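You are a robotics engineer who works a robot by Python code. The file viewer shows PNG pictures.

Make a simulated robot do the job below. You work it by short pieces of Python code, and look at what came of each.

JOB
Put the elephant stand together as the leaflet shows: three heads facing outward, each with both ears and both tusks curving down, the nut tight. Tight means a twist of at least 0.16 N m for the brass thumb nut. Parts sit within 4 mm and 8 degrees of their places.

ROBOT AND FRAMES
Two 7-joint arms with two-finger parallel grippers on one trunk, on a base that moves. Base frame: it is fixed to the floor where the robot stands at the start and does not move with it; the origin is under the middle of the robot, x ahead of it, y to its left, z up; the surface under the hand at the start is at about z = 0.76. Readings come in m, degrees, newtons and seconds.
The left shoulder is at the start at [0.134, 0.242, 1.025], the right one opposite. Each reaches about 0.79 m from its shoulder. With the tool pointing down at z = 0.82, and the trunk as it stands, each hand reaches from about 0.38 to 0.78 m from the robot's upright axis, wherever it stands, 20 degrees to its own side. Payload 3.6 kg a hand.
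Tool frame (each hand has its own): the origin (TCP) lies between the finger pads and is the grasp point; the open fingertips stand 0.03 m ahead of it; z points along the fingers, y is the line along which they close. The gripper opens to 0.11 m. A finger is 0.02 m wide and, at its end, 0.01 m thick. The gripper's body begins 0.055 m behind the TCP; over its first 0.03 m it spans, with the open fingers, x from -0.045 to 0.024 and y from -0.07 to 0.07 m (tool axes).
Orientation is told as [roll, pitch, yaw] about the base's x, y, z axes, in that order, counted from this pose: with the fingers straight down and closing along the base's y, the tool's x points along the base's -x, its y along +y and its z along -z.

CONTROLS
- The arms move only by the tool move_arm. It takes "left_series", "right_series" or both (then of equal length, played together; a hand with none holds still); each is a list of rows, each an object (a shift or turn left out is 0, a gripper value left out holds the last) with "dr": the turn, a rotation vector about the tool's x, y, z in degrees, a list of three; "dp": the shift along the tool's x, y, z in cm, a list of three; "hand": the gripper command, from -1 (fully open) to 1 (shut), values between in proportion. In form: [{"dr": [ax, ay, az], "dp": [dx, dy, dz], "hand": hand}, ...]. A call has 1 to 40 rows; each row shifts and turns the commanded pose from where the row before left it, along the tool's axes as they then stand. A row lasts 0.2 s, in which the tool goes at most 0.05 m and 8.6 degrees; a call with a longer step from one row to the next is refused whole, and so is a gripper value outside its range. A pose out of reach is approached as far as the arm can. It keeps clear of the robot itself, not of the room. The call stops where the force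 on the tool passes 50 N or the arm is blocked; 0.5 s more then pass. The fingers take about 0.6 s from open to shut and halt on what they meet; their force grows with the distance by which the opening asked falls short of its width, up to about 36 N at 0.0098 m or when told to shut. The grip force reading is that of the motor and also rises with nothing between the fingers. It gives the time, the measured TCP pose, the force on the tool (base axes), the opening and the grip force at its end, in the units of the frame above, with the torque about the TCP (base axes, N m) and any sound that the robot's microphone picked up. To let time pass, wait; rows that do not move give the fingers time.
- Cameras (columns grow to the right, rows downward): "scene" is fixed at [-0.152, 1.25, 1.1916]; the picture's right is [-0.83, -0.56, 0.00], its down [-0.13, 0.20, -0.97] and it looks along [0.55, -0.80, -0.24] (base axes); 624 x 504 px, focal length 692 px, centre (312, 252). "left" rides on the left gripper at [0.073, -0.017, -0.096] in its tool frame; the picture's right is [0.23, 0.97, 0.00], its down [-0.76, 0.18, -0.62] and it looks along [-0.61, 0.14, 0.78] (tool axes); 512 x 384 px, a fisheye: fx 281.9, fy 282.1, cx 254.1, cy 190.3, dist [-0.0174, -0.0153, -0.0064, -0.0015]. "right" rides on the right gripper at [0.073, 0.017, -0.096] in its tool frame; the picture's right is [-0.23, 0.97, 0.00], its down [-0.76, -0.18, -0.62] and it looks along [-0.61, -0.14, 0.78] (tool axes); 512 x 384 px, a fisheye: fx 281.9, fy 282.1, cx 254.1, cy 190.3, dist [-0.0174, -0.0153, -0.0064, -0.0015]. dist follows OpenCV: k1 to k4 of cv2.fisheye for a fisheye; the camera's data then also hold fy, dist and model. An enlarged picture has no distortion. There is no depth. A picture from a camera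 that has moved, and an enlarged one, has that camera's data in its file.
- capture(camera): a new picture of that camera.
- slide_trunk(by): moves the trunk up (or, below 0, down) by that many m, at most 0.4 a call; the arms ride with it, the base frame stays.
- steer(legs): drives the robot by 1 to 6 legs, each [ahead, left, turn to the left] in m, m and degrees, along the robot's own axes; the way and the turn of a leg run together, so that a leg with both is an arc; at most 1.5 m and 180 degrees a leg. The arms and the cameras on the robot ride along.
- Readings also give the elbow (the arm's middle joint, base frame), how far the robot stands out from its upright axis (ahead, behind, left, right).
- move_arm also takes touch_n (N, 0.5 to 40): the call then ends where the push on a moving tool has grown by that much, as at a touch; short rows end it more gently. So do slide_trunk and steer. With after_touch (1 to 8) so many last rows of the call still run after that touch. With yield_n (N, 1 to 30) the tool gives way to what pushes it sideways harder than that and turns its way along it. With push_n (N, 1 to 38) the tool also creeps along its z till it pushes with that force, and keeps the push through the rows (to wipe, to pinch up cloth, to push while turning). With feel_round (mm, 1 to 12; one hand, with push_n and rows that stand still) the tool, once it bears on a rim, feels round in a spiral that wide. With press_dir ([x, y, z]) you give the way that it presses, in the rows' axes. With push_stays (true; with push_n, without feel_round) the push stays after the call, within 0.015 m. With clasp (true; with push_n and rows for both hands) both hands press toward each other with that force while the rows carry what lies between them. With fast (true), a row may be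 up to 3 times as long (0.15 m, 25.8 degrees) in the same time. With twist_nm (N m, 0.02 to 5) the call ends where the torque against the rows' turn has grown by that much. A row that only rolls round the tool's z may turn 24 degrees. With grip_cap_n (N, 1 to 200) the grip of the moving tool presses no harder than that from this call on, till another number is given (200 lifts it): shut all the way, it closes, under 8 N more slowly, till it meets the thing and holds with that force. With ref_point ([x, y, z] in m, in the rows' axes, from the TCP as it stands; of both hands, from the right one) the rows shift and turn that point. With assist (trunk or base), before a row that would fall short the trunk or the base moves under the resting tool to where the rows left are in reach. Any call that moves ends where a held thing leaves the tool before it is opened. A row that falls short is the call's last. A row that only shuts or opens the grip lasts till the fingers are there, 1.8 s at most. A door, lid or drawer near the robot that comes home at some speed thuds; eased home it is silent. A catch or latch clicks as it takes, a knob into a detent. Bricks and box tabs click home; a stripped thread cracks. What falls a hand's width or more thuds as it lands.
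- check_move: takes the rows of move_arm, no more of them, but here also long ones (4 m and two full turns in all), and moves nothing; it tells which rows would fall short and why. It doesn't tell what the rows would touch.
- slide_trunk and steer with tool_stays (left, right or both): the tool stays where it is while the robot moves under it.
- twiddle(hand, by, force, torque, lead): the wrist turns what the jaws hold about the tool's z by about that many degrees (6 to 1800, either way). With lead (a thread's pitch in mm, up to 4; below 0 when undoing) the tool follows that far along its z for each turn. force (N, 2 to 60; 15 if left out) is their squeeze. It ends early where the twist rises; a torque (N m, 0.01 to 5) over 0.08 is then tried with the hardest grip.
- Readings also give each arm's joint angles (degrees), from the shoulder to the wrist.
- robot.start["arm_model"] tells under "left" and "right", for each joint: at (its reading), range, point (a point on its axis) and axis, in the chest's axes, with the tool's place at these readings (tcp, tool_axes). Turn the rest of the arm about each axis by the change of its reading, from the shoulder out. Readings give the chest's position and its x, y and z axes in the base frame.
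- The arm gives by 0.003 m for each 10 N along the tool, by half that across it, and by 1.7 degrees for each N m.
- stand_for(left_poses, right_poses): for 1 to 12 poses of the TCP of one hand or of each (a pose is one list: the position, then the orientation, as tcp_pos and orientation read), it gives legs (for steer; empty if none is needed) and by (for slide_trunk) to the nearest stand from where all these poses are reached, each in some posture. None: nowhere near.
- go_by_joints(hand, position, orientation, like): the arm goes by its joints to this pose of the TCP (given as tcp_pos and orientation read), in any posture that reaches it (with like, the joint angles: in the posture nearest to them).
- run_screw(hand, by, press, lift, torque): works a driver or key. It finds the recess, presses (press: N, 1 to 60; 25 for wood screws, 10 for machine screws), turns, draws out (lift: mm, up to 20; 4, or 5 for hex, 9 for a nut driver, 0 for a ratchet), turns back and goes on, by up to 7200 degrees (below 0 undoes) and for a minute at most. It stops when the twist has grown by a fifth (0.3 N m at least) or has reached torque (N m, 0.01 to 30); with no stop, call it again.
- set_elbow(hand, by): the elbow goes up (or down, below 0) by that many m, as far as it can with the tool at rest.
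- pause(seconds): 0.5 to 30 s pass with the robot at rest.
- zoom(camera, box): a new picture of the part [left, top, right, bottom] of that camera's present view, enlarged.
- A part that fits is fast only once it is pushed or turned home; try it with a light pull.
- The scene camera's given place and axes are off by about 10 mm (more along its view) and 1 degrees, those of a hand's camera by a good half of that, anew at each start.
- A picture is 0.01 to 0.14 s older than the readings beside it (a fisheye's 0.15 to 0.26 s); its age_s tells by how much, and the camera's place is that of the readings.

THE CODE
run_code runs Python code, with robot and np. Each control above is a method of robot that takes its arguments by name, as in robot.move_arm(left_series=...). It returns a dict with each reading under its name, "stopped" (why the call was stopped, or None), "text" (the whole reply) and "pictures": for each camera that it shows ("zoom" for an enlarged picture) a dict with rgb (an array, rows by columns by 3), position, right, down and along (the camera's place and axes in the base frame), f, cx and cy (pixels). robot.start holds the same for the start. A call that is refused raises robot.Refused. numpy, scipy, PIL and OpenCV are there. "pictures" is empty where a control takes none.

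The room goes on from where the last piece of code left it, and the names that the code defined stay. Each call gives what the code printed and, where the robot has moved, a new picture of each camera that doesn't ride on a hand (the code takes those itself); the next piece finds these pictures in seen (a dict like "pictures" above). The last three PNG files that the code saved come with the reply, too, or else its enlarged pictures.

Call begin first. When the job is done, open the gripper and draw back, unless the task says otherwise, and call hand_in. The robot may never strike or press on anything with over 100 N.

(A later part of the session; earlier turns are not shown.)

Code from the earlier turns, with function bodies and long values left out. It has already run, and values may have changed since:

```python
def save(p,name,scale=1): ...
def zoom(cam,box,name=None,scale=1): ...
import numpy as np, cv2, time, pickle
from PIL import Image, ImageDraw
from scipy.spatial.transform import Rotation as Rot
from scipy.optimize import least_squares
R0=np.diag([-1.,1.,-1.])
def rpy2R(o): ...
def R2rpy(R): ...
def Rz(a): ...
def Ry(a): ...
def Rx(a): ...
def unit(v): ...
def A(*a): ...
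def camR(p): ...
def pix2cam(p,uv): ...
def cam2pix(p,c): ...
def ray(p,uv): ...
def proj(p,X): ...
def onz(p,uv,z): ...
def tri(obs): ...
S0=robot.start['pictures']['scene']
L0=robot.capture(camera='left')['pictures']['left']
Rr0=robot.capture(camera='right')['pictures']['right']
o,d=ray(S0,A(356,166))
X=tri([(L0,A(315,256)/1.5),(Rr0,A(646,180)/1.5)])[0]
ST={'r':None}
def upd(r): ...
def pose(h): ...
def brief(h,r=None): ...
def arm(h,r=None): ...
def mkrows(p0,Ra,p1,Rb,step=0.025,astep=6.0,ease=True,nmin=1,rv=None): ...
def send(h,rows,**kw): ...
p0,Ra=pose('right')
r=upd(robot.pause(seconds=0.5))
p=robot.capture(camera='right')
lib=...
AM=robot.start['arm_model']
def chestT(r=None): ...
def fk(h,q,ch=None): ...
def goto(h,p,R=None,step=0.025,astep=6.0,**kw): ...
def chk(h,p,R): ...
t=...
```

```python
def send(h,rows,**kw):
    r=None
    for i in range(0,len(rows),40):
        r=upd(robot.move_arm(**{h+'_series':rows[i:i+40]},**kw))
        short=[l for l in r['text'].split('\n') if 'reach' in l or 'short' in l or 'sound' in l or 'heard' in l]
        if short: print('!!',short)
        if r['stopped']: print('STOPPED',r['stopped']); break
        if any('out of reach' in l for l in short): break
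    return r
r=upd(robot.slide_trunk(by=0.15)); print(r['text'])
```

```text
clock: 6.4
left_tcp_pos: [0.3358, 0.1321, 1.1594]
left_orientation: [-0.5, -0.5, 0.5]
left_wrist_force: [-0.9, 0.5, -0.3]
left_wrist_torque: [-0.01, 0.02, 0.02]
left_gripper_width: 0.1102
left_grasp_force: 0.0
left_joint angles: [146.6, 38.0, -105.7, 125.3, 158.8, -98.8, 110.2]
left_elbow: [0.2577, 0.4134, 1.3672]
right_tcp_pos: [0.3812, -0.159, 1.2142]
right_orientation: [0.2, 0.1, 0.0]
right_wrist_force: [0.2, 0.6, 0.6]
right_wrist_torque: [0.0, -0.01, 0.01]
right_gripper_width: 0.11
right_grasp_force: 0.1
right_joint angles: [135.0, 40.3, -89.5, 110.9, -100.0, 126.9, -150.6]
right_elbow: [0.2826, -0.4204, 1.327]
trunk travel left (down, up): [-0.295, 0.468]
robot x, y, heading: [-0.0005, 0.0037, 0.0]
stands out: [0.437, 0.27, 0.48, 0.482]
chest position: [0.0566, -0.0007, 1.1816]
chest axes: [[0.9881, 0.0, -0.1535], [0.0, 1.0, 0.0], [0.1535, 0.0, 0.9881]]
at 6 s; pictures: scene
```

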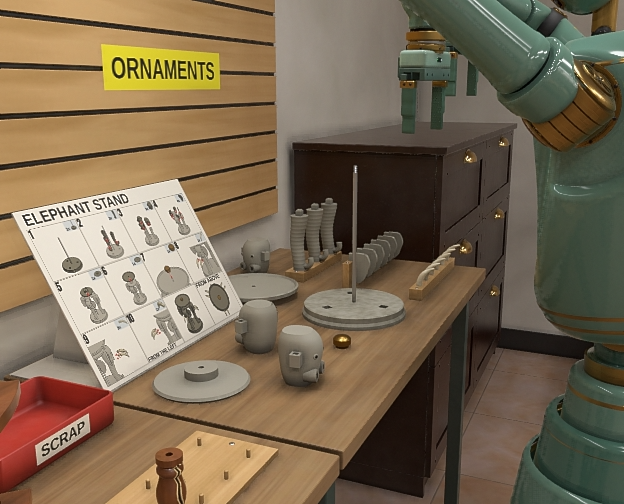

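```python
lib=r'''
LIM=np.array(AM['left']['range'],float)
def ik(h,p,R,q0,ch=None,wl=0.02,iters=60):
    q=np.array(q0,float)
    mid=LIM.mean(1); half=(LIM[:,1]-LIM[:,0])/2
    for it in range(iters):
        t,Rt,pts,axs=fk(h,q,ch)
        e=np.r_[p-t,0.2*Rot.from_matrix(R@Rt.T).as_rotvec()]
        J=np.vstack([np.cross(axs,t-pts).T,0.2*axs.T])
        Ji=J.T@np.linalg.inv(J@J.T+1e-5*np.eye(6))
        u=(q-mid)/half
        g=-wl*np.sign(u)*np.abs(u)**5*3
        dq=Ji@e+(np.eye(7)-Ji@J)@g*(it<iters-8)
        n=np.abs(dq).max()
        if n>0.3: dq*=0.3/n
        q=np.clip(q+np.degrees(dq),LIM[:,0],LIM[:,1])
    t,Rt,pts,axs=fk(h,q,ch)
    err=np.linalg.norm(np.r_[p-t,0.2*Rot.from_matrix(R@Rt.T).as_rotvec()])
    return q,err,np.minimum(q-LIM[:,0],LIM[:,1]-q).min(),pts
'''
open('lib4.py','w').write(lib); exec(lib)
q,e,m,pts=ik('left',A(0.42,0.33,1.17),rpy2R([0,0,0]),[135,40,-85,115,-100,127,-145]); print(q,e,m)
try:
    r=upd(robot.go_by_joints(hand='left',position=[0.42,0.33,1.17],orientation=[0,0,0],like=[float(x) for x in q])); print(r['text'])
except robot.Refused as ex: print('refused',ex)
zoom('scene',[250,0,480,190],'a.png',1.5)
save(robot.capture(camera='left')['pictures']['left'],'b.png',1.5)
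```

```text
[ 153.4826   60.263  -124.4523  108.2774 -102.6092  119.3565 -172.    ] 0.02382480976588265 0.0
clock: 11.6
left_tcp_pos: [0.4209, 0.3311, 1.1705]
left_orientation: [0.1, 0.1, -0.2]
left_wrist_force: [-0.1, -0.5, 0.4]
left_wrist_torque: [-0.01, 0.05, 0.01]
left_gripper_width: 0.1102
left_grasp_force: 0.1
left_joint angles: [-22.3, 121.6, 49.9, 108.0, 158.5, -115.8, 78.7]
left_elbow: [0.1867, 0.4962, 1.3233]
right_tcp_pos: [0.3793, -0.1585, 1.2152]
right_orientation: [0.2, 0.0, 0.1]
right_wrist_force: [0.9, 0.0, 0.8]
right_wrist_torque: [-0.01, 0.03, 0.05]
right_gripper_width: 0.11
right_grasp_force: 0.1
right_joint angles: [134.8, 40.2, -88.8, 110.7, -100.5, 127.6, -150.9]
right_elbow: [0.2815, -0.4195, 1.3295]
trunk travel left (down, up): [-0.295, 0.468]
robot x, y, heading: [-0.0006, 0.0037, 0.0]
stands out: [0.472, 0.27, 0.573, 0.482]
chest position: [0.0556, 0.0002, 1.1807]
chest axes: [[0.9881, 0.0, -0.1538], [0.0, 1.0, -0.0002], [0.1538, 0.0002, 0.9881]]
at 12 s; pictures: scene, a.png, b.png
```

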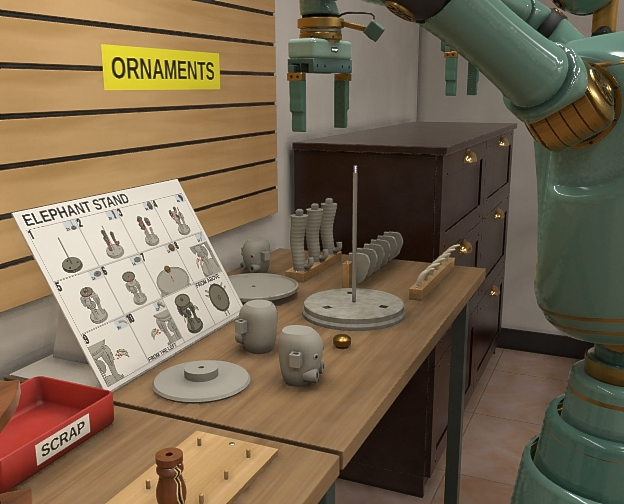

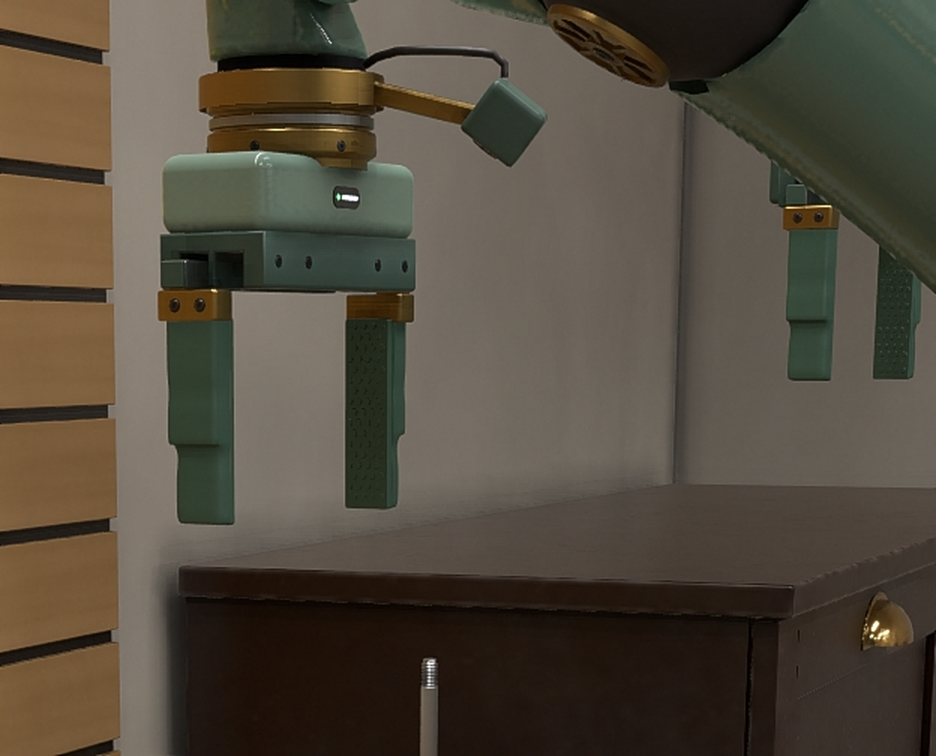

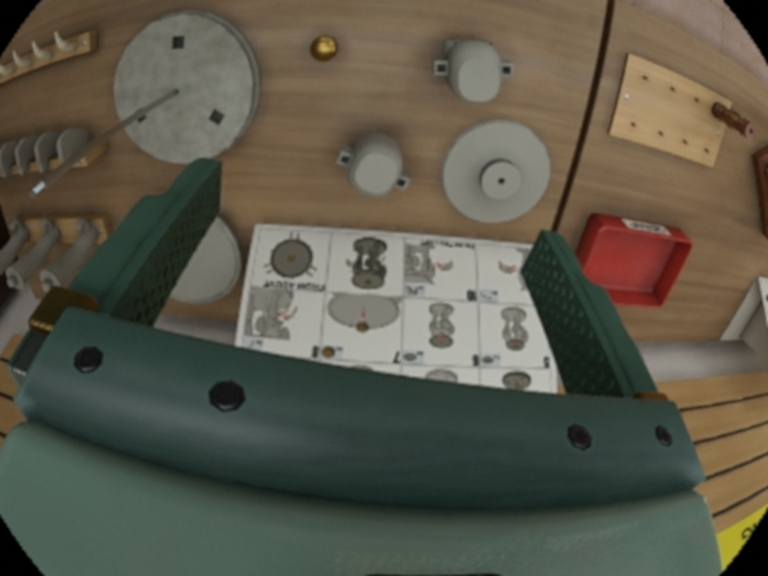

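```python
def zsave(cam,box,name,scale=1.8,rot=0,gam=0.8):
    p=robot.zoom(camera=cam,box=[int(round(b)) for b in box])['pictures']['zoom']
    a=np.asarray(p['rgb']).astype(float); a=255*(a/max(np.percentile(a,99.7),1)).clip(0,1)**gam
    im=Image.fromarray(a.astype(np.uint8)); im=im.resize((int(im.width*scale),int(im.height*scale)),Image.LANCZOS)
    if rot: im=im.rotate(rot)
    im.save(name); return p
zsave('left',[165,145,225,205],'a.png',rot=180)
zsave('left',[215,145,275,205],'b.png',rot=180)
zsave('left',[265,150,360,205],'c.png',rot=180)
```

```text
at 12 s; pictures: a.png, b.png, c.png
```

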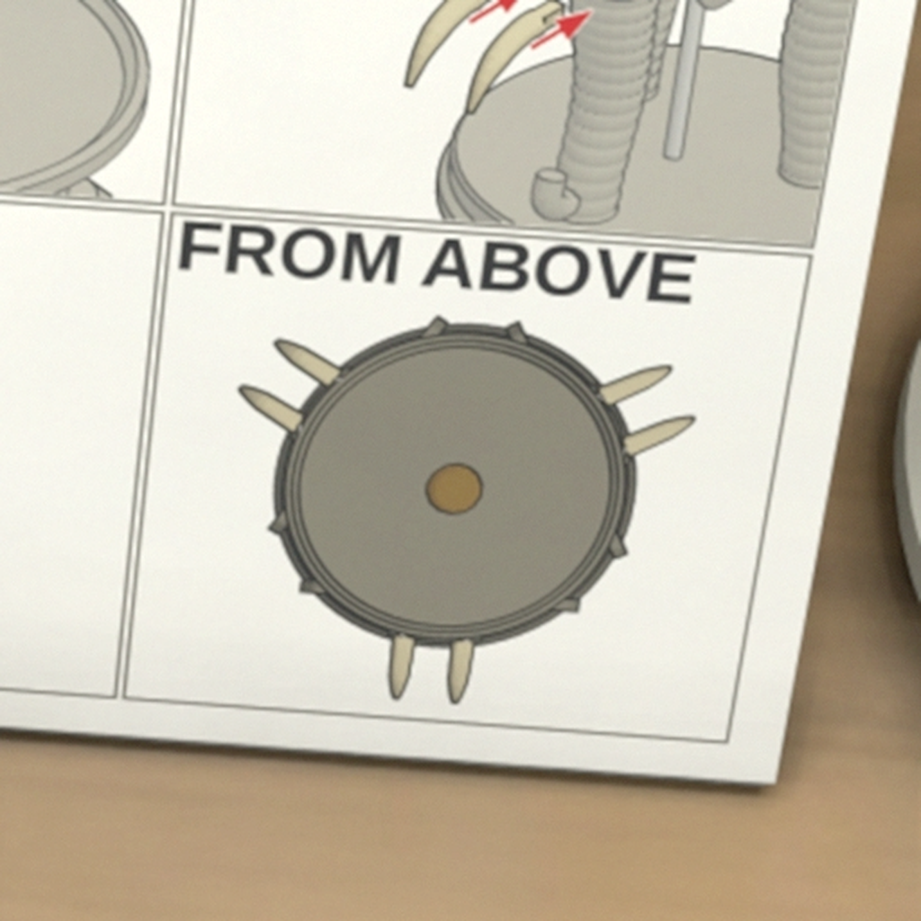

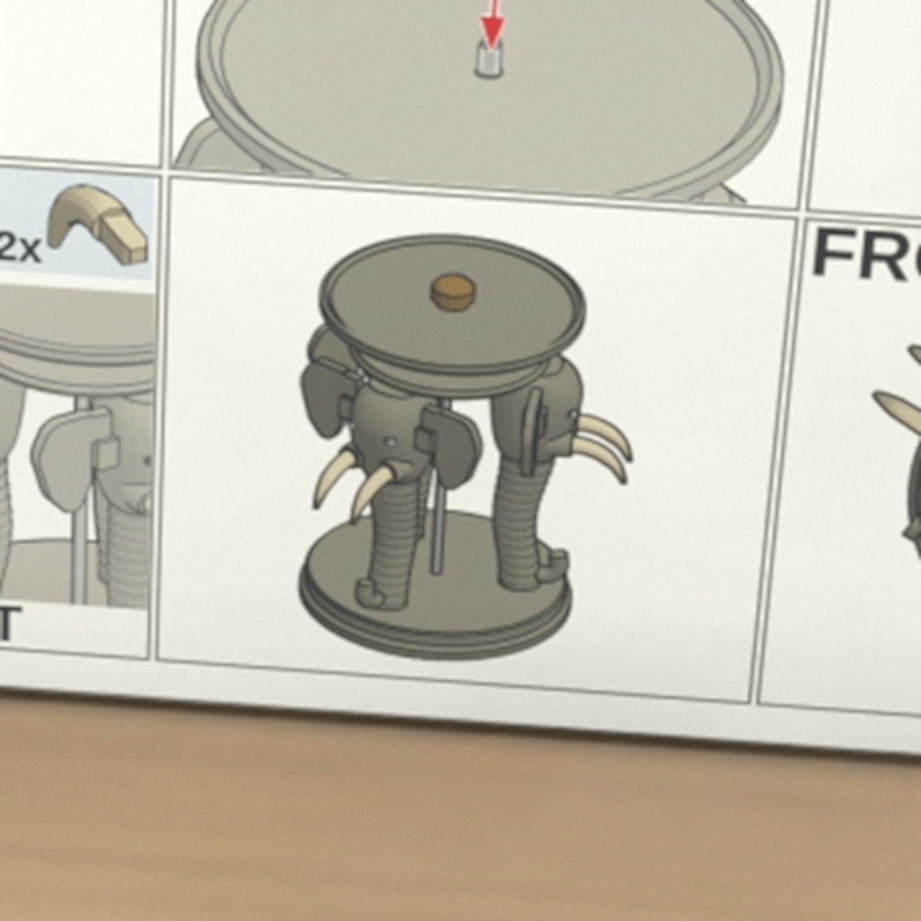

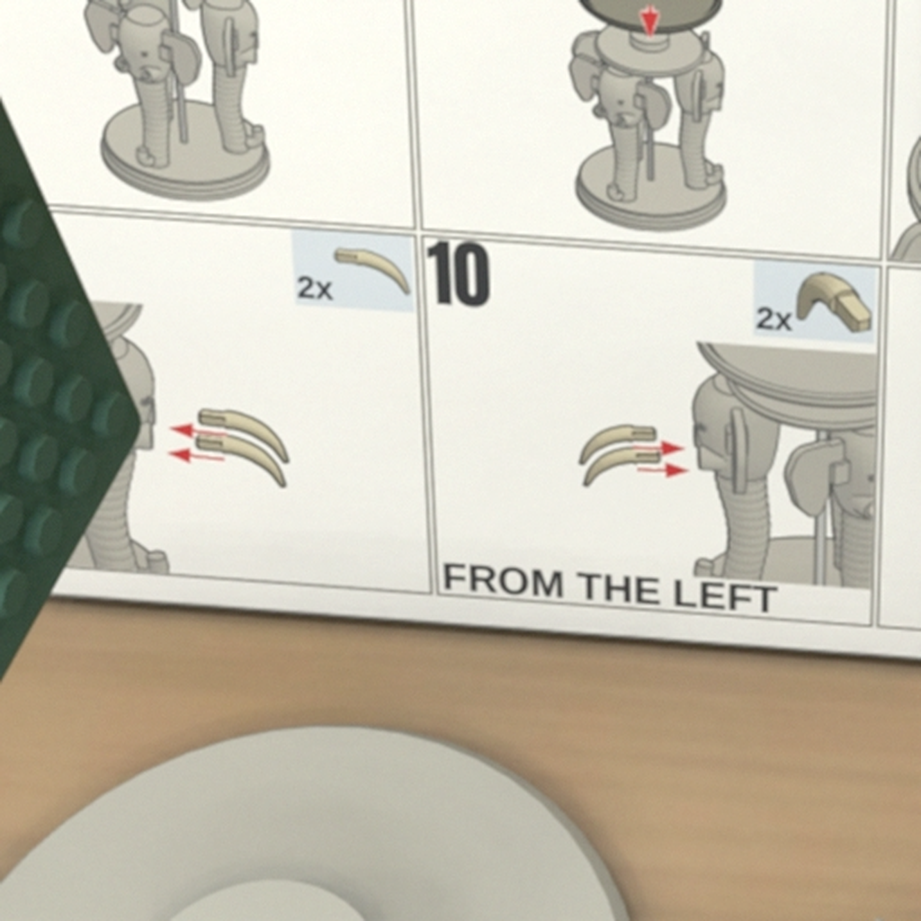

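```python
lib=r'''
def rod_(a,t):
    K=np.array([[0,-a[2],a[1]],[a[2],0,-a[0]],[-a[1],a[0],0]]); return np.eye(3)+np.sin(t)*K+(1-np.cos(t))*K@K
def sp1(a,u,v):
    u=u-a*(a@u); v=v-a*(a@v); return np.arctan2(a@np.cross(u,v),u@v)
def dec3(R,a1,a2,a3):
    v=R@a3; c=a1@a2; den=c*c-1
    al=(c*(a2@a3)-a1@v)/den; be=(c*(a1@v)-a2@a3)/den
    n=np.cross(a1,a2); g2=(1-al*al-be*be-2*al*be*c)/(n@n)
    if g2<0: return []
    out=[]
    for s in (1,-1):
        z=al*a1+be*a2+s*np.sqrt(g2)*n
        t2=sp1(a2,a3,z); t1=sp1(a1,z,v)
        R3=(rod_(a1,t1)@rod_(a2,t2)).T@R
        u=np.cross(a3,a2); out.append((t1,t2,sp1(a3,u,R3@u)))
    return out
def wrap(x): return (np.asarray(x)+180)%360-180
def ikall(h,p,R,ch=None,nsw=72):
    m=AM[h]; cp,cR=ch or chestT(); ax=[unit(a) for a in m['axis']]; P=np.array(m['point']); at=np.array(m['at'])
    Rt0=np.array(m['tool_axes']).T; S=P[1]; W0=P[5]
    pc=cR.T@(p-cp); Rc=cR.T@R; Rg=Rc@Rt0.T
    W=pc+Rg@(W0-np.array(m['tcp'])); d=np.linalg.norm(W-S)
    qs=np.linspace(2,144,285); ds=np.array([np.linalg.norm(P[3]+rod_(ax[3],np.radians(q-at[3]))@(W0-P[3])-S) for q in qs]) if ('ds',h) not in ST else ST[('ds',h)]
    ST[('ds',h)]=ds; i0=ds.argmax()
    if d>ds[i0] or d<ds[-1]: return []
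    q4=np.interp(-d,-ds[i0:],qs[i0:]); R4=rod_(ax[3],np.radians(q4-at[3]))
    w=unit(P[3]+R4@(W0-P[3])-S); u=unit(W-S); n=np.cross(w,u)
    Ral=rod_(unit(n),np.arctan2(np.linalg.norm(n),w@u)) if np.linalg.norm(n)>1e-9 else np.eye(3)
    out=[]
    for sw in np.linspace(0,2*np.pi,nsw,endpoint=False):
        R3=rod_(u,sw)@Ral; el=cR@(S+R3@(P[3]-S))+cp
        ws=dec3((R3@R4).T@Rg,ax[4],ax[5],ax[6])
        if not ws: continue
        for a in dec3(R3,ax[0],ax[1],ax[2]):
            for b in ws:
                q=wrap(at+np.degrees(np.r_[a,0,b])); q[3]=q4
                mg=np.minimum(q-LIM[:,0],LIM[:,1]-q)
                if mg.min()>0: out.append((q,mg.min(),el))
    return out
def best(h,p,R,ch=None,show=True):
    if np.shape(R)==(3,): R=rpy2R(R)
    sol=ikall(h,np.asarray(p,float),R,ch); g={}
    for q,m,el in sol:
        k=('S+' if q[1]<90 else 'S-')+('W+' if q[5]>0 else 'W-')
        if k not in g or m>g[k][1]: g[k]=(q,m,el)
    if show:
        for k in sorted(g): print('  ',k,np.round(g[k][0]).astype(int),'m %.0f'%g[k][1],'el',np.round(g[k][2],2))
    return g
'''
open('lib5.py','w').write(lib); exec(lib)
def chest_at(dz):
    x=np.interp(dz,[0,0.15,0.3],[0.115,0.056,0.0]); pit=np.interp(dz,[0,0.15,0.3],[18.6,8.8,0]); return A(x,0,1.032+dz),Ry(pit)
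C=A(0.50,0.09,0)
def rad(a): return A(np.cos(np.radians(a)),np.sin(np.radians(a)),0)
for dz in [0,0.15,0.3]:
    ch=chest_at(dz); print('=== dz',dz)
    for nm,h,p,o in [('legpick','right',(0.69,-0.1,0.92),(0,0,0)),('front','right',C+0.06*rad(180)+A(0,0,0.93),(0,0,0)),('farR','right',C+0.06*rad(-60)+A(0,0,0.93),(0,0,120)),('farL','right',C+0.06*rad(60)+A(0,0,0.93),(0,0,-120)),('headA','left',(0.40,0.42,0.84),(0,0,0))]:
        print(nm,h); best(h,p,o,ch)
```

```text
=== dz 0
legpick right
   S+W+ [100  -3 -35  42 152 157 141] m 7 el [ 0.44 -0.21  1.  ]
   S+W- [ 116    6  -88   42  135 -121   78] m 29 el [ 0.44 -0.25  1.07]
front right
   S+W+ [ 124   -2  -88   91 -110  110 -122] m 21 el [ 0.43 -0.2   1.11]
   S+W- [ 124   -2  -88   91  141 -110  130] m 21 el [ 0.43 -0.2   1.11]
farR right
   S+W+ [ 122    4  -91   81 -114  113  100] m 27 el [ 0.44 -0.24  1.1 ]
   S+W- [ 113    3  -78   81  139 -128    4] m 25 el [ 0.45 -0.23  1.06]
farL right
   S+W+ [ 122  -17  -90   55 -116  116  -26] m 6 el [ 0.42 -0.12  1.09]
   S+W- [ 122  -17  -90   55  141 -116 -129] m 6 el [ 0.42 -0.12  1.09]
headA left
   S+W+ [154  -8 132 127  48  49  79] m 15 el [0.37 0.22 1.23]
   S+W- [ -28   85   50  127  127 -115   72] m 17 el [0.14 0.55 1.01]
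   S-W+ [  16  121  -16  127  -92   67 -170] m 2 el [0.17 0.51 1.18]
   S-W- [  89   94  -70  127  126 -109   68] m 17 el [0.14 0.55 1.03]
=== dz 0.15
legpick right
front right
   S+W+ [  89   -4  -89   80 -135  109 -131] m 19 el [ 0.38 -0.19  1.13]
   S+W- [  89   -4  -89   80  115 -109  119] m 19 el [ 0.38 -0.19  1.13]
farR right
   S+W+ [  91    0  -89   65 -131  106   92] m 23 el [ 0.38 -0.21  1.14]
   S+W- [  91    0  -89   65  116 -106  -21] m 23 el [ 0.38 -0.21  1.14]
farL right
headA left
   S+W+ [111 -10 133 108  76  55  72] m 13 el [0.38 0.21 1.22]
   S+W- [ 45  76 -56 108 100 -91  58] m 36 el [0.15 0.54 1.11]
   S-W+ [ -46  126    7  108  -91   40 -156] m 16 el [0.24 0.49 1.26]
   S-W- [-46 126   7 108 109 -40  45] m 20 el [0.24 0.49 1.26]
=== dz 0.3
legpick right
front right
   S+W+ [  64  -13  -91   45 -139   91 -145] m 10 el [ 0.28 -0.14  1.2 ]
   S+W- [ 64 -13 -91  45  94 -91  89] m 10 el [ 0.28 -0.14  1.2 ]
farR right
farL right
headA left
   S+W+ [ 20   3  31  73 136 112 112] m 26 el [0.15 0.27 1.05]
   S+W- [ 30  50 -52  73  83 -80  39] m 71 el [0.14 0.47 1.15]
at 12 s; pictures: none, as the robot has not moved
```

```python
lib=r'''
CAMOFF={'left':A(0.073,-0.0165,-0.096),'right':A(0.073,0.0165,-0.096)}
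OBS={}
def cylpts(c,r,z0,z1,ds=0.006):
    n=max(6,int(2*np.pi*r/ds)); a=np.linspace(0,2*np.pi,n,endpoint=False); zs=np.linspace(z0,z1,max(2,int((z1-z0)/ds)+1))
    P=[np.c_[c[0]+r*np.cos(a),c[1]+r*np.sin(a),np.full(n,z)] for z in zs]
    for rr in np.arange(0,r,ds*1.5):
        n2=max(1,int(2*np.pi*rr/ds)); a=np.linspace(0,2*np.pi,n2,endpoint=False); P.append(np.c_[c[0]+rr*np.cos(a),c[1]+rr*np.sin(a),np.full(n2,z1)])
    return np.vstack(P)
def boxd(P,lo,hi):
    d=np.maximum(np.asarray(lo)-P,P-np.asarray(hi)); return np.linalg.norm(np.maximum(d,0),axis=1)+np.minimum(d.max(1),0)
def segd(P,a,b):
    ab=b-a; t=np.clip((P-a)@ab/(ab@ab),0,1); return np.linalg.norm(P-a-t[:,None]*ab,axis=1)
def gboxes(w):
    return {'f+':((-0.011,w/2,0.0),(0.011,w/2+0.0105,0.03)),'f-':((-0.011,-w/2-0.0105,0.0),(0.011,-w/2,0.03)),
            'F+':((-0.012,w/2,-0.055),(0.012,w/2+0.016,0.0)),'F-':((-0.012,-w/2-0.016,-0.055),(0.012,-w/2,0.0)),
            'body':((-0.045,-0.07,-0.11),(0.026,0.07,-0.055)),'cam':((0.03,-0.038,-0.15),(0.105,0.038,-0.085))}
def clear1(h,p,R,w,q=None,ch=None,skip=(),obs=None):
    res=(9,'','')
    obs=obs or OBS
    bx=gboxes(w)
    if q is not None: pts=fk(h,q,ch)[2]
    for nm,P in obs.items():
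        if nm in skip: continue
        Q=(P-p)@R
        ds={k:boxd(Q,*b).min() for k,b in bx.items()}
        ds['wrist']=segd(Q,A(0,0,-0.135),A(0,0,-0.15)).min()-0.042
        ds['wrist2']=np.linalg.norm(Q-A(0,0,-0.19),axis=1).min()-0.075
        if q is not None:
            ds['fore']=min(segd(P,pts[3],pts[4]).min(),segd(P,pts[4],pts[5]).min())-0.055; ds['upper']=segd(P,pts[1],pts[3]).min()-0.06
        k=min(ds,key=ds.get)
        if ds[k]<res[0]: res=(ds[k],nm,k)
    if 'table' not in skip:
        for k,(lo,hi) in bx.items():
            zmin=p[2]+np.minimum(R[2]*lo,R[2]*hi).sum()-TZ
            if zmin<res[0]: res=(zmin,'table',k)
    return res
def iknear(h,p,R,q0,ch=None):
    sol=ikall(h,p,R,ch,nsw=120)
    if not sol: return None,0
    c=[np.abs(q-q0).max()*0.5+np.linalg.norm(q-q0)*0.5+3*max(0,6-m) for q,m,el in sol]; i=int(np.argmin(c))
    return sol[i][0],np.abs(sol[i][0]-q0).max()
def pathclear(h,p0,Ra,p1,Rb,w=None,q0=None,skip=(),rv=None,arm=True):
    w=ST['r'][h+'_gripper_width'] if w is None else w
    q=np.array(ST['r'][h+'_joint angles']) if q0 is None else q0
    if rv is None: rv=Rot.from_matrix(Ra.T@Rb).as_rotvec()
    n=max(1,int(np.ceil(np.linalg.norm(p1-p0)/0.015)),int(np.ceil(np.degrees(np.linalg.norm(rv))/6)))
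    res=(9,'','',0); ok=True
    for s in np.linspace(0,1,n+1):
        p=p0+(p1-p0)*s; R=Ra@Rot.from_rotvec(rv*s).as_matrix()
        if arm and ok:
            qn,j=iknear(h,p,R,q)
            if qn is None or j>45: ok=False
            else: q=qn
        c=clear1(h,p,R,w,q if (arm and ok) else None,skip=skip)
        if c[0]<res[0]: res=c+(round(s,2),)
    return res,ok,q
def go(h,p,R=None,mind=0.01,skip=(),rv=None,step=0.025,astep=6.0,dry=False,**kw):
    p0,Ra=pose(h); p=np.asarray(p,float)
    if R is None: R=Ra
    elif np.shape(R)==(3,): R=rpy2R(R)
    res,ok,q=pathclear(h,p0,Ra,p,R,skip=skip,rv=rv)
    rows=mkrows(p0,Ra,p,R,step,astep,rv=rv)
    t=robot.check_move(**{h+'_series':rows if len(rows)<=40 else mkrows(p0,Ra,p,R,0.1,20,ease=False,rv=rv)})['text']
    if dry: print('clear',res,ok,np.round(q),t); return
    if 'short' in t and 'no row' not in t: raise RuntimeError('reach: '+t)
    if res[0]<mind: raise RuntimeError('clearance '+str(res))
    r=send(h,rows,**kw)
    if r['stopped'] and 'touch_n' not in kw: raise RuntimeError('stopped '+str(r['stopped']))
    return r
def lookpose(h,X,R,d,ang=24):
    if np.shape(R)==(3,): R=rpy2R(R)
    v=unit(A(-np.sin(np.radians(ang)),-CAMOFF[h][1]*4.5,np.cos(np.radians(ang))))
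    return np.asarray(X)-d*R@v-R@CAMOFF[h],R
'''
open('lib6.py','w').write(lib); exec(lib)
TZ=0.76
OBS['rod']=cylpts((0.505,0.09),0.012,0.78,1.045)
OBS['legs']=np.vstack([cylpts((0.70,y),0.03,0.76,0.93,0.015) for y in (-0.02,-0.1,-0.18)])
X=A(0.50,0.09,0.78)
p0,Ra=pose('right'); q=None
for o,d in [((0,0,0),0.45),((0,-25,0),0.45),((25,-10,0),0.45),((25,10,-30),0.47),((0,15,0),0.47),((0,0,-50),0.45),((-15,-15,-50),0.47)]:
    p,R=lookpose('right',X,o,d); res,ok,q=pathclear('right',p0,Ra,p,R,q0=q); print(o,p,res,ok,np.round(q)); p0,Ra=p,R
go('right',*lookpose('right',X,(0,0,0),0.45),dry=True)
```

```text
(0, 0, 0) [0.3905 0.1068 1.094 ] (np.float64(0.1003478793460255), 'rod', 'f-', np.float64(1.0)) True [ 122.   -6.  -94.   85.  -99.  103. -123.]
(0, -25, 0) [0.268  0.1068 1.0183] (np.float64(0.1003478793460255), 'rod', 'f-', np.float64(0.0)) True [ 123.  -18.  -97.  116. -125.  102.  -77.]
(25, -10, 0) [ 0.3415 -0.0274  1.0482] (np.float64(0.1478293817772865), 'rod', 'f+', np.float64(1.0)) True [ 115.   34.  -96.  137. -114.   71.  -95.]
(25, 10, -30) [0.3842 0.0139 1.1045] (np.float64(0.08805406940158808), 'rod', 'f+', np.float64(1.0)) True [117.  27. -90. 119. -98.  74. -75.]
(0, 15, 0) [0.4723 0.1083 1.1313] (np.float64(0.0650199350245292), 'rod', 'f-', np.float64(1.0)) True [ 121.  -18. -104.   40.  -93.  127. -167.]
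(0, 0, -50) [0.4425 0.1847 1.094 ] (np.float64(0.06070654112598387), 'rod', 'f-', np.float64(0.22)) False [ 115.  -22.  -89.   49. -112.  118. -109.]
(-15, -15, -50) [0.4538 0.3064 1.0549] (np.float64(0.0999037802930243), 'rod', 'f-', np.float64(0.0)) False [ 115.  -22.  -89.   49. -112.  118. -109.]
clear (np.float64(0.1003478793460255), 'rod', 'f-', np.float64(1.0)) True [ 122.   -6.  -94.   85.  -99.  103. -123.] every row is in reach
at 12 s; pictures: scene
```

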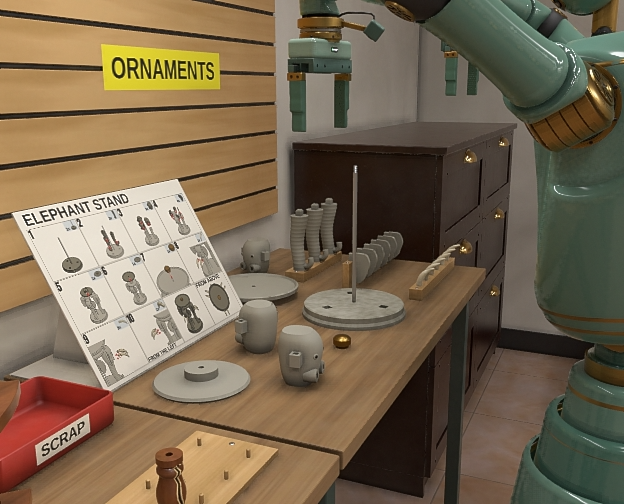

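```python
for uv in [(0,104),(210,57),(400,58),(600,92),(765,165)]: print('edge',onz(L0,A(*uv)/1.5,0.76))
for uv in [(148,176),(300,87),(560,4),(280,345)]: print('edgeR',onz(Rr0,A(*uv)/1.5,0.76))
for uv in [(341,454),(487,269),(330,250)]: print('edgeS',onz(S0,A(*uv),0.76))
Sx=seen['scene']
for uv in [(537,200),(535,290),(550,335),(575,365),(545,440),(520,480)]:
    o,d=ray(Sx,A(*uv)); n=unit(A(d[1],-d[0],0)); t=-(o[:2]@d[:2])/(d[:2]@d[:2]); print(uv,o+t*d,'dist from axis',abs(n@o))
zsave('left',[100,0,460,120],'a.png')
save(robot.capture(camera='right')['pictures']['right'],'b.png',1.5)
```

```text
edge [ 0.3664 -0.324   0.76  ]
edge [ 0.321  -0.0326  0.76  ]
edge [0.2973 0.1231 0.76  ]
edge [0.2679 0.2988 0.76  ]
edge [0.2328 0.5749 0.76  ]
edgeR [ 0.3919 -0.4016  0.76  ]
edgeR [ 0.3598 -0.2247  0.76  ]
edgeR [0.3251 0.0046 0.76  ]
edgeR [ 0.6435 -0.3504  0.76  ]
edgeS [0.24   0.6093 0.76  ]
edgeS [ 0.4005 -0.3144  0.76  ]
edgeS [ 0.818  -0.2679  0.76  ]
(537, 200) [0.1894 0.0541 0.9971] dist from axis 0.19695643629714027
(535, 290) [0.1817 0.0505 0.8356] dist from axis 0.18856226411819496
(550, 335) [0.1523 0.0382 0.7532] dist from axis 0.15698740090927277
(575, 365) [0.1081 0.0229 0.7005] dist from axis 0.11047588713668349
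(545, 440) [0.1456 0.0357 0.5462] dist from axis 0.149937565980606
(520, 480) [0.1816 0.0505 0.4578] dist from axis 0.1884617996493827
at 12 s; pictures: a.png, b.png
```

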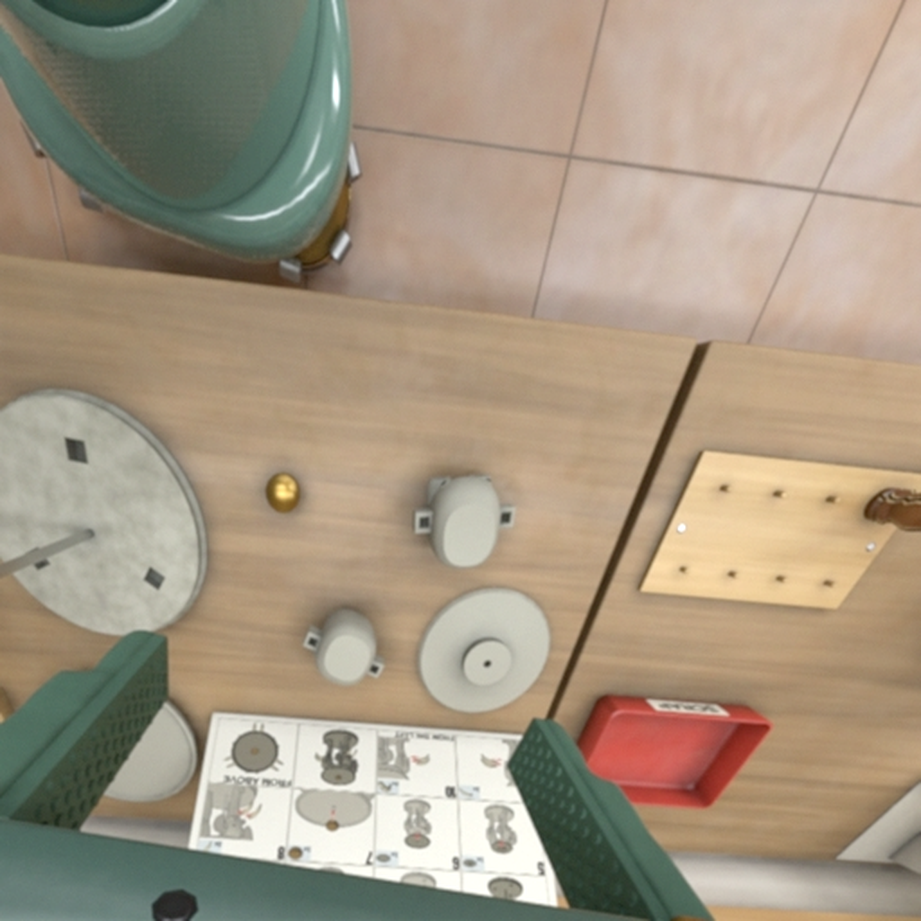

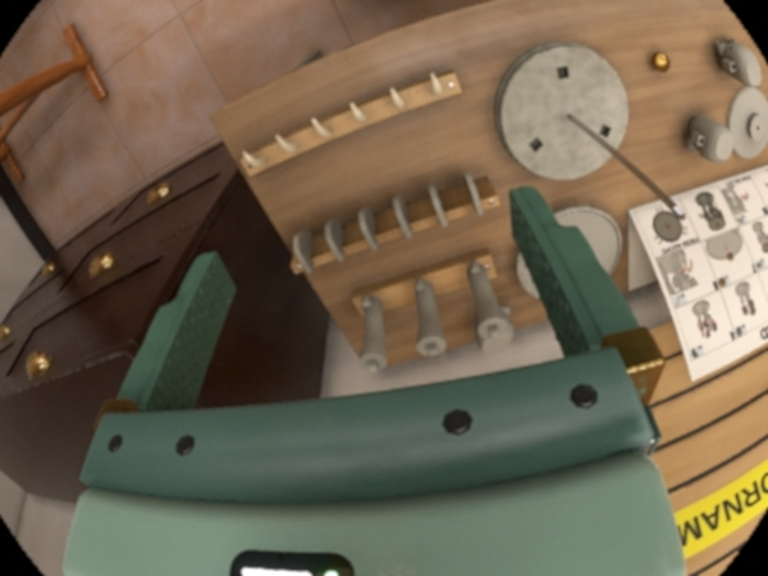

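```python
lib=r'''
SHOTS=[]
def snap(h,X=None,half=43,box=None,tag='',settle=True):
    # zoom picture round world point X (or box), with the tool's reading
    if settle: upd(robot.pause(seconds=0.5))
    if box is None:
        f=robot.capture(camera=h)['pictures'][h]; uv=proj(f,X); W,H=(624,504) if h=='scene' else (512,384)
        u=np.clip(uv[0],half,W-half); v=np.clip(uv[1],half,H-half); box=[u-half,v-half,u+half,v+half]
    p=robot.zoom(camera=h,box=[int(round(b)) for b in box])['pictures']['zoom']
    p=dict(p); p['cam']=h; p['tag']=tag
    if h!='scene': p['tp'],p['tR']=pose(h); p['q']=np.array(ST['r'][h+'_joint angles']); p['ch']=chestT(); p['w']=ST['r'][h+'_gripper_width']
    p['id']=len(SHOTS); SHOTS.append(p); return p
def enh(a,gam=0.8):
    a=np.asarray(a).astype(float); return (255*(a/max(np.percentile(a,99.7),1)).clip(0,1)**gam).astype(np.uint8)
def sheet(ps,name,cols=3,size=400):
    rows=(len(ps)+cols-1)//cols; im=Image.new('RGB',(cols*size,rows*size))
    for i,p in enumerate(ps):
        a=Image.fromarray(enh(p['rgb'])) if isinstance(p,dict) else p
        a=a.resize((size,int(size*a.height/a.width)),Image.LANCZOS); 
        if isinstance(p,dict): ImageDraw.Draw(a).text((4,4),str(p.get('id','')),fill=(255,255,0))
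        im.paste(a,((i%cols)*size,(i//cols)*size))
    im.save(name)
'''
open('lib7.py','w').write(lib); exec(lib)
X=A(0.50,0.09,0.78); CR=[]
for o,d in [((0,0,0),0.45),((0,-25,0),0.38),((25,-10,0),0.38),((25,-10,-30),0.40),((25,10,-30),0.45),((0,12,0),0.45),((15,0,-45),0.44),((35,-15,-60),0.42),((10,-10,15),0.40)]:
    try:
        go('right',*lookpose('right',X,o,d),mind=0.03)
    except RuntimeError as ex:
        print(o,ex); continue
    CR.append(snap('right',X,half=60,tag='cal')); brief('right'); arm('right')
sheet(CR,'a.png')
```

```text
right pos [0.3926 0.1065 1.0932] rpy [-0.2, 0.2, 0.0] F [1.0, 0.0, -0.7] T [-0.01, 0.0, 0.03] w 0.11 g 0.0 stop None
right q [117.9, -5.8, -90.6, 84.5, -105.7, 108.7, -124.8] elbow [0.3655, -0.182, 1.2789] chest [0.0557, 0.0003, 1.1807]
right pos [0.3205 0.1019 0.9733] rpy [0.1, -24.9, -0.2] F [-1.1, 1.0, 0.7] T [0.01, 0.05, 0.03] w 0.11 g 0.0 stop None
right q [112.3, -13.6, -103.5, 112.4, -136.0, 101.9, -83.3] elbow [0.3654, -0.1416, 1.2449] chest [0.0557, 0.002, 1.1817]
right pos [ 0.3802 -0.0061  0.9924] rpy [24.9, -10.6, -0.3] F [-0.4, -0.9, 0.6] T [0.02, -0.02, 0.0] w 0.11 g 0.0 stop None
right q [100.9, 30.4, -95.5, 128.4, -126.5, 73.5, -100.4] elbow [0.3592, -0.3764, 1.1866] chest [0.0557, 0.0018, 1.1817]
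right pos [0.3346 0.0672 1.0113] rpy [24.9, -9.8, -29.7] F [-0.4, -0.2, -0.5] T [-0.01, -0.02, 0.0] w 0.11 g 0.0 stop None
right q [104.7, 6.8, -93.7, 127.1, -142.7, 96.1, -58.0] elbow [0.3847, -0.2491, 1.2122] chest [0.0557, 0.0019, 1.1817]
right pos [0.3906 0.0164 1.087 ] rpy [24.8, 9.8, -30.0] F [0.3, 0.0, -0.8] T [0.02, -0.01, -0.02] w 0.11 g 0.1 stop None
right q [100.6, 25.2, -76.4, 118.6, -114.9, 90.4, -80.0] elbow [0.3691, -0.3501, 1.195] chest [0.0559, 0.0001, 1.1806]
right pos [0.4604 0.1082 1.1084] rpy [0.4, 12.1, 0.0] F [-0.4, -0.4, 0.3] T [-0.04, 0.02, 0.02] w 0.11 g 0.2 stop None
right q [117.8, -12.7, -96.4, 54.0, -98.2, 119.6, -153.7] elbow [0.3567, -0.1442, 1.2752] chest [0.056, 0.0002, 1.1806]
right pos [0.3796 0.1193 1.0791] rpy [14.9, -0.2, -44.6] F [0.1, 0.7, -0.7] T [0.0, 0.0, 0.01] w 0.11 g 0.1 stop None
right q [111.4, -1.8, -86.4, 99.8, -120.3, 99.9, -63.4] elbow [0.379, -0.2017, 1.2527] chest [0.054, -0.0011, 1.1846]
(35, -15, -60) reach: right hand would fall short: row 7, 8 (row 7: the arm would meet the robot's body; short by 0.014 m and 3.0 degrees; no clear posture reaches the last pose from here; it does with the base -0.071 m ahead and 0.071 to the left; it does with the tool turned by [-7.0, 13.0, -4.0] degrees about the base axes; with assist the robot looks for a place from which the rows are in reach)
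right pos [0.3786 0.0232 1.0274] rpy [10.2, -9.7, 14.6] F [-0.7, -0.1, -0.6] T [0.0, 0.03, -0.02] w 0.11 g 0.0 stop None
right q [110.4, 17.0, -94.9, 117.5, -114.9, 86.4, -119.2] elbow [0.3768, -0.3064, 1.2384] chest [0.0554, 0.0013, 1.1825]
at 34 s; pictures: scene, a.png
```

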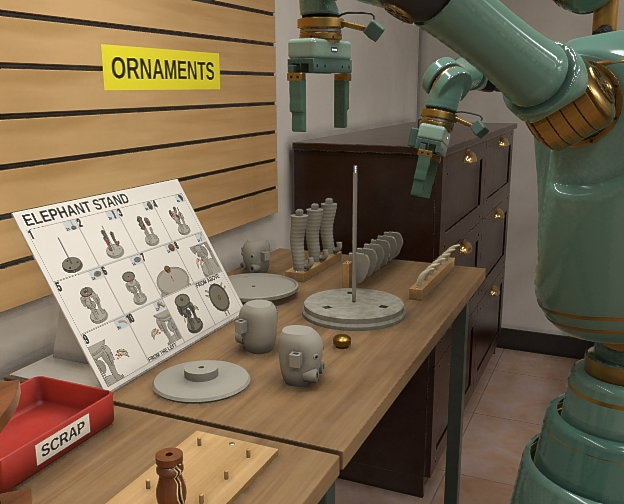

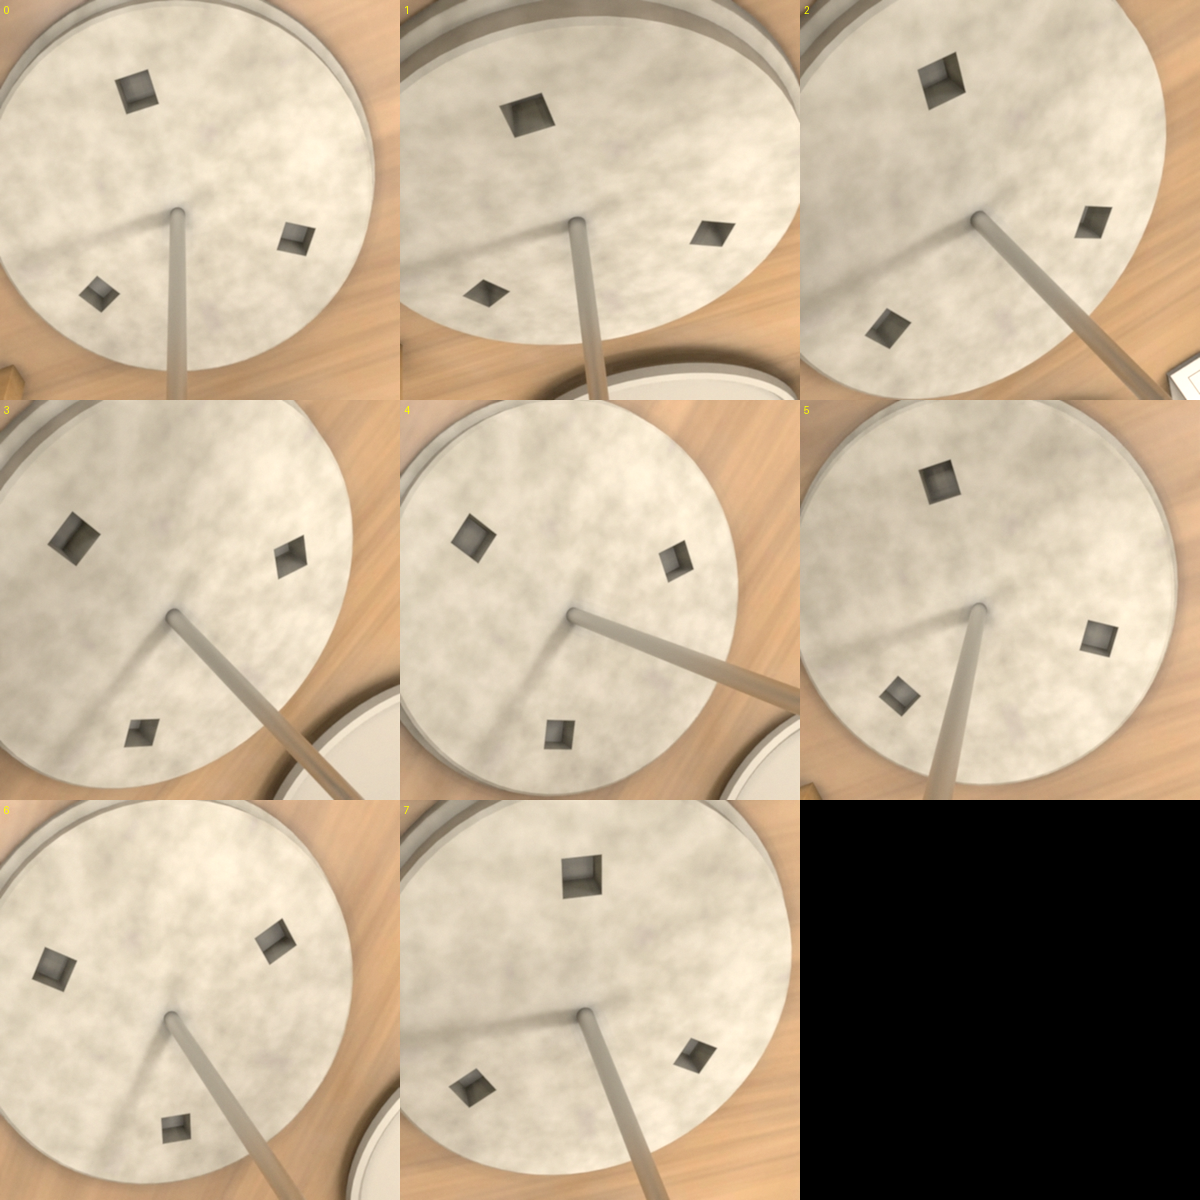

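```python
lib=r'''
from scipy.ndimage import map_coordinates, gaussian_filter
def gray(p,s=0.7): return gaussian_filter(np.asarray(p['rgb']).astype(float).mean(2),s)
def refine_quad(g,Q,rng=4.0,sign=1):
    c=Q.mean(0); L=[]
    for i in range(len(Q)):
        a,b=Q[i],Q[(i+1)%len(Q)]; t=unit(b-a); n=A(-t[1],t[0])
        if n@(a-c)<0: n=-n
        pts=[]
        for s in np.linspace(0.15,0.85,15):
            o=a+(b-a)*s; u=np.arange(-rng,rng+0.01,0.25); P=o+u[:,None]*n
            v=map_coordinates(g,[P[:,1],P[:,0]],order=1,mode='nearest'); d=np.gradient(v)*sign; k=d.argmax()
            w=np.clip(d-0.5*d[k],0,None)*(np.abs(u-u[k])<2); 
            if w.sum()>0: pts.append(o+n*(w@u)/w.sum())
        pts=np.array(pts); vx,vy,x0,y0=cv2.fitLine(pts.astype(np.float32),cv2.DIST_HUBER,0,0.01,0.01).ravel()
        nn=A(-vy,vx); L.append((nn,nn@A(x0,y0)))
    return np.array([np.linalg.solve(np.array([L[i-1][0],L[i][0]]),A(L[i-1][1],L[i][1])) for i in range(len(Q))])
def darkquads(p,amin=300,amax=20000,th=0.72,k=121):
    g=gray(p); bg=cv2.medianBlur(g.astype(np.uint8),k).astype(float)
    m=(g<th*bg).astype(np.uint8); out=[]
    for c in cv2.findContours(m,cv2.RETR_EXTERNAL,cv2.CHAIN_APPROX_NONE)[0]:
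        hull=cv2.convexHull(c); a=cv2.contourArea(hull)
        if not amin<a<amax: continue
        Q=cv2.approxPolyDP(hull,0.06*cv2.arcLength(hull,True),True)[:,0].astype(float)
        if len(Q)!=4 or cv2.contourArea(Q.astype(np.float32))<0.8*a: continue
        sl=np.linalg.norm(Q-np.roll(Q,1,0),axis=1)
        if sl.max()>2.5*sl.min(): continue
        try: out.append(refine_quad(g,refine_quad(g,Q),2.5))
        except Exception: pass
    return out
'''
open('lib8.py','w').write(lib); exec(lib)
for p in CR:
    Rc=camR(p); print(p['tR'].T@(p['position']-p['tp']), np.degrees(Rot.from_matrix(p['tR'].T@Rc).as_rotvec()), fk('right',p['q'],p['ch'])[0]-p['tp'], p['f'],p['age_s'])
    p['quads']=darkquads(p); print([np.round(onz(p,q,0.78).mean(0),4) for q in p['quads']])
```

```text
[ 0.0735  0.0166 -0.0961] [-27.5711 -34.6073  98.6897] [-0.0003  0.0004  0.0011] 1075.0 0.241
[array([0.5313, 0.0271, 0.78  ]), array([0.523 , 0.1373, 0.78  ]), array([0.4319, 0.0751, 0.78  ])]
[ 0.0732  0.0167 -0.0957] [-27.3867 -34.6519  98.7655] [-0.0003  0.0017 -0.0004] 1077.1 0.235
[array([0.5363, 0.027 , 0.78  ]), array([0.5279, 0.1381, 0.78  ]), array([0.4367, 0.0753, 0.78  ])]
[ 0.0725  0.0167 -0.0988] [-27.4239 -34.5304  98.6602] [-0.0005  0.0014  0.0013] 1069.6 0.23
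[array([0.533, 0.029, 0.78 ]), array([0.5243, 0.1385, 0.78  ]), array([0.434 , 0.0767, 0.78  ])]
[ 0.0732  0.0175 -0.0955] [-27.3304 -34.5348  98.6453] [-0.0008  0.0024  0.    ] 1081.5 0.242
[array([0.5258, 0.03  , 0.78  ]), array([0.5175, 0.1389, 0.78  ]), array([0.4278, 0.077 , 0.78  ])]
[ 0.0734  0.0174 -0.0961] [-27.3857 -34.4478  98.8704] [-0.0001  0.0016  0.0001] 1077.1 0.22
[array([0.5236, 0.0299, 0.78  ]), array([0.5153, 0.1392, 0.78  ]), array([0.425 , 0.0773, 0.78  ])]
[ 0.0731  0.0173 -0.0966] [-27.4164 -34.4954  98.6504] [-0.0012  0.0004  0.0006] 1079.3 0.213
[array([0.5306, 0.0286, 0.78  ]), array([0.5225, 0.1386, 0.78  ]), array([0.4313, 0.0764, 0.78  ])]
[ 0.0726  0.0178 -0.0958] [-27.3451 -34.5948  98.6516] [-0.0013 -0.0018  0.0008] 1077.1 0.24
[array([0.5241, 0.0306, 0.78  ]), array([0.4254, 0.0778, 0.78  ]), array([0.5159, 0.14  , 0.78  ])]
[ 0.0721  0.017  -0.0964] [-27.4042 -34.5662  98.7865] [0.     0.0009 0.0003] 1080.4 0.215
[array([0.5352, 0.0304, 0.78  ]), array([0.5268, 0.1404, 0.78  ]), array([0.436 , 0.0786, 0.78  ])]
at 34 s; pictures: none, as the robot has not moved
```

```python
lib=r'''
def rv2R(v): return Rot.from_rotvec(v).as_matrix()
def R2rv(R): return Rot.from_matrix(R).as_rotvec()
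NOM={}; CAL={}
def setnom(h):
    ps=[p for p in SHOTS if p['cam']==h]
    NOM[h]=(np.median([p['tR'].T@(p['position']-p['tp']) for p in ps],0), Rot.from_matrix([p['tR'].T@camR(p) for p in ps]).mean().as_matrix())
def toolmeas(p):
    t,Rm=NOM[p['cam']]; R2=camR(p)@Rm.T; R=p['tR']@rv2R(0.5*R2rv(p['tR'].T@R2))
    return 0.5*(p['tp']+p['position']-R@t),R
def withpose(p,pos,Rc):
    q={k:v for k,v in p.items()}; q['position']=pos; q['right'],q['down'],q['along']=Rc.T; return q
def cal(p,tool=None,M=None):
    # picture with calibrated camera pose
    h=p['cam']
    if h=='scene':
        return withpose(p,*CAL['scene']) if 'scene' in CAL else p
    tp,tR=tool or p.get('tool') or toolmeas(p); t,Rm=M or CAL[h]
    return withpose(p,tp+tR@t,tR@Rm)
def intool(p):
    # picture with its camera pose in the tool frame
    return withpose(p,*CAL[p['cam']])
def basecorners(b):
    cx,cy,cz,yaw,r,s=b; out=[]
    for k in range(3):
        Rk=Rz(yaw+120*k); out.append((A(r,0,0)+np.array([[1,1,0],[1,-1,0],[-1,-1,0],[-1,1,0]])*s/2)@Rk.T+A(cx,cy,cz))
    return np.vstack(out)
def matchbase(p,b,pc):
    W=basecorners(b); uv=proj(pc,W); obs=[]
    for Q in p['quads']:
        k=np.linalg.norm(uv.reshape(3,4,2).mean(1)-Q.mean(0),axis=1); i=k.argmin()
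        if k[i]>70: continue
        U=uv[4*i:4*i+4]; U=U-U.mean(0)+Q.mean(0)
        j=[np.linalg.norm(U-q,axis=1).argmin() for q in Q]
        if len(set(j))==4: obs+=[(4*i+jj,q) for jj,q in zip(j,Q)]
    p['bi']=np.array([o[0] for o in obs]); p['buv']=np.array([o[1] for o in obs])
def ba(shots,b0,sp=0.0004,sr=0.06,spx=0.4):
    hs=sorted(set(p['cam'] for p in shots)); tm=[toolmeas(p) for p in shots]
    def unpack(x):
        b=b0+x[:6]*A(1e-3,1e-3,1e-3,1,1e-3,1e-3); M={h:(NOM[h][0]+x[6+6*i:9+6*i]*1e-3,NOM[h][1]@rv2R(np.radians(x[9+6*i:12+6*i]))) for i,h in enumerate(hs)}
        return b,M,x[6+6*len(hs):].reshape(-1,6)
    def f(x):
        b,M,D=unpack(x); W=basecorners(b); r=[D.ravel(),x[6:6+6*len(hs)]/np.tile([5,5,5,.6,.6,.6],len(hs))]
        for p,(tp,tR),d in zip(shots,tm,D):
            pc=cal(p,(tp+d[:3]*sp,tR@rv2R(np.radians(d[3:]*sr))),M[p['cam']]); r.append(((proj(pc,W[p['bi']])-p['buv'])/spx).ravel())
        return np.concatenate(r)
    s=least_squares(f,np.zeros(6+6*len(hs)+6*len(shots)),loss='soft_l1',f_scale=2.0)
    b,M,D=unpack(s.x); sd=np.sqrt(np.diag(np.linalg.inv(s.jac.T@s.jac)))
    n0=D.size+6*len(hs); print('base',b,'sd',sd[:6]); print('px rms',np.sqrt(np.mean(s.fun[n0:]**2))*spx,'pose rms',np.sqrt(np.mean(D**2,0)))
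    for i,h in enumerate(hs): print(h,s.x[6+6*i:12+6*i],'sd',sd[6+6*i:12+6*i])
    for p,(tp,tR),d in zip(shots,tm,D): p['tool']=(tp+d[:3]*sp,tR@rv2R(np.radians(d[3:]*sr)))
    return b,M
'''
open('lib9.py','w').write(lib); exec(lib)
setnom('right'); print(NOM)
b0=A(0.495,0.082,0.78,185,0.062,0.014)
for p in CR: matchbase(p,b0,p)
BASE,M=ba(CR,b0); CAL.update(M)
```

```text
{'right': (array([ 0.0731,  0.0171, -0.0961]), array([[-0.2268, -0.7615, -0.6072],
       [ 0.974 , -0.1771, -0.1416],
       [ 0.0003, -0.6235,  0.7819]]))}
base [  0.4923   0.0901   0.7837 184.1025   0.0639   0.0164] sd [0.5714 0.5019 0.7479 0.1667 0.4025 0.1056]
px rms 0.09323363120543215 pose rms [0.7208 0.7588 0.3473 0.6335 0.454  0.4933]
right [ 7.5281  9.3334 -2.464  -0.5262  0.0837  0.2354] sd [1.3563 0.873  2.4289 0.0648 0.122  0.1216]
at 34 s; pictures: none, as the robot has not moved
```

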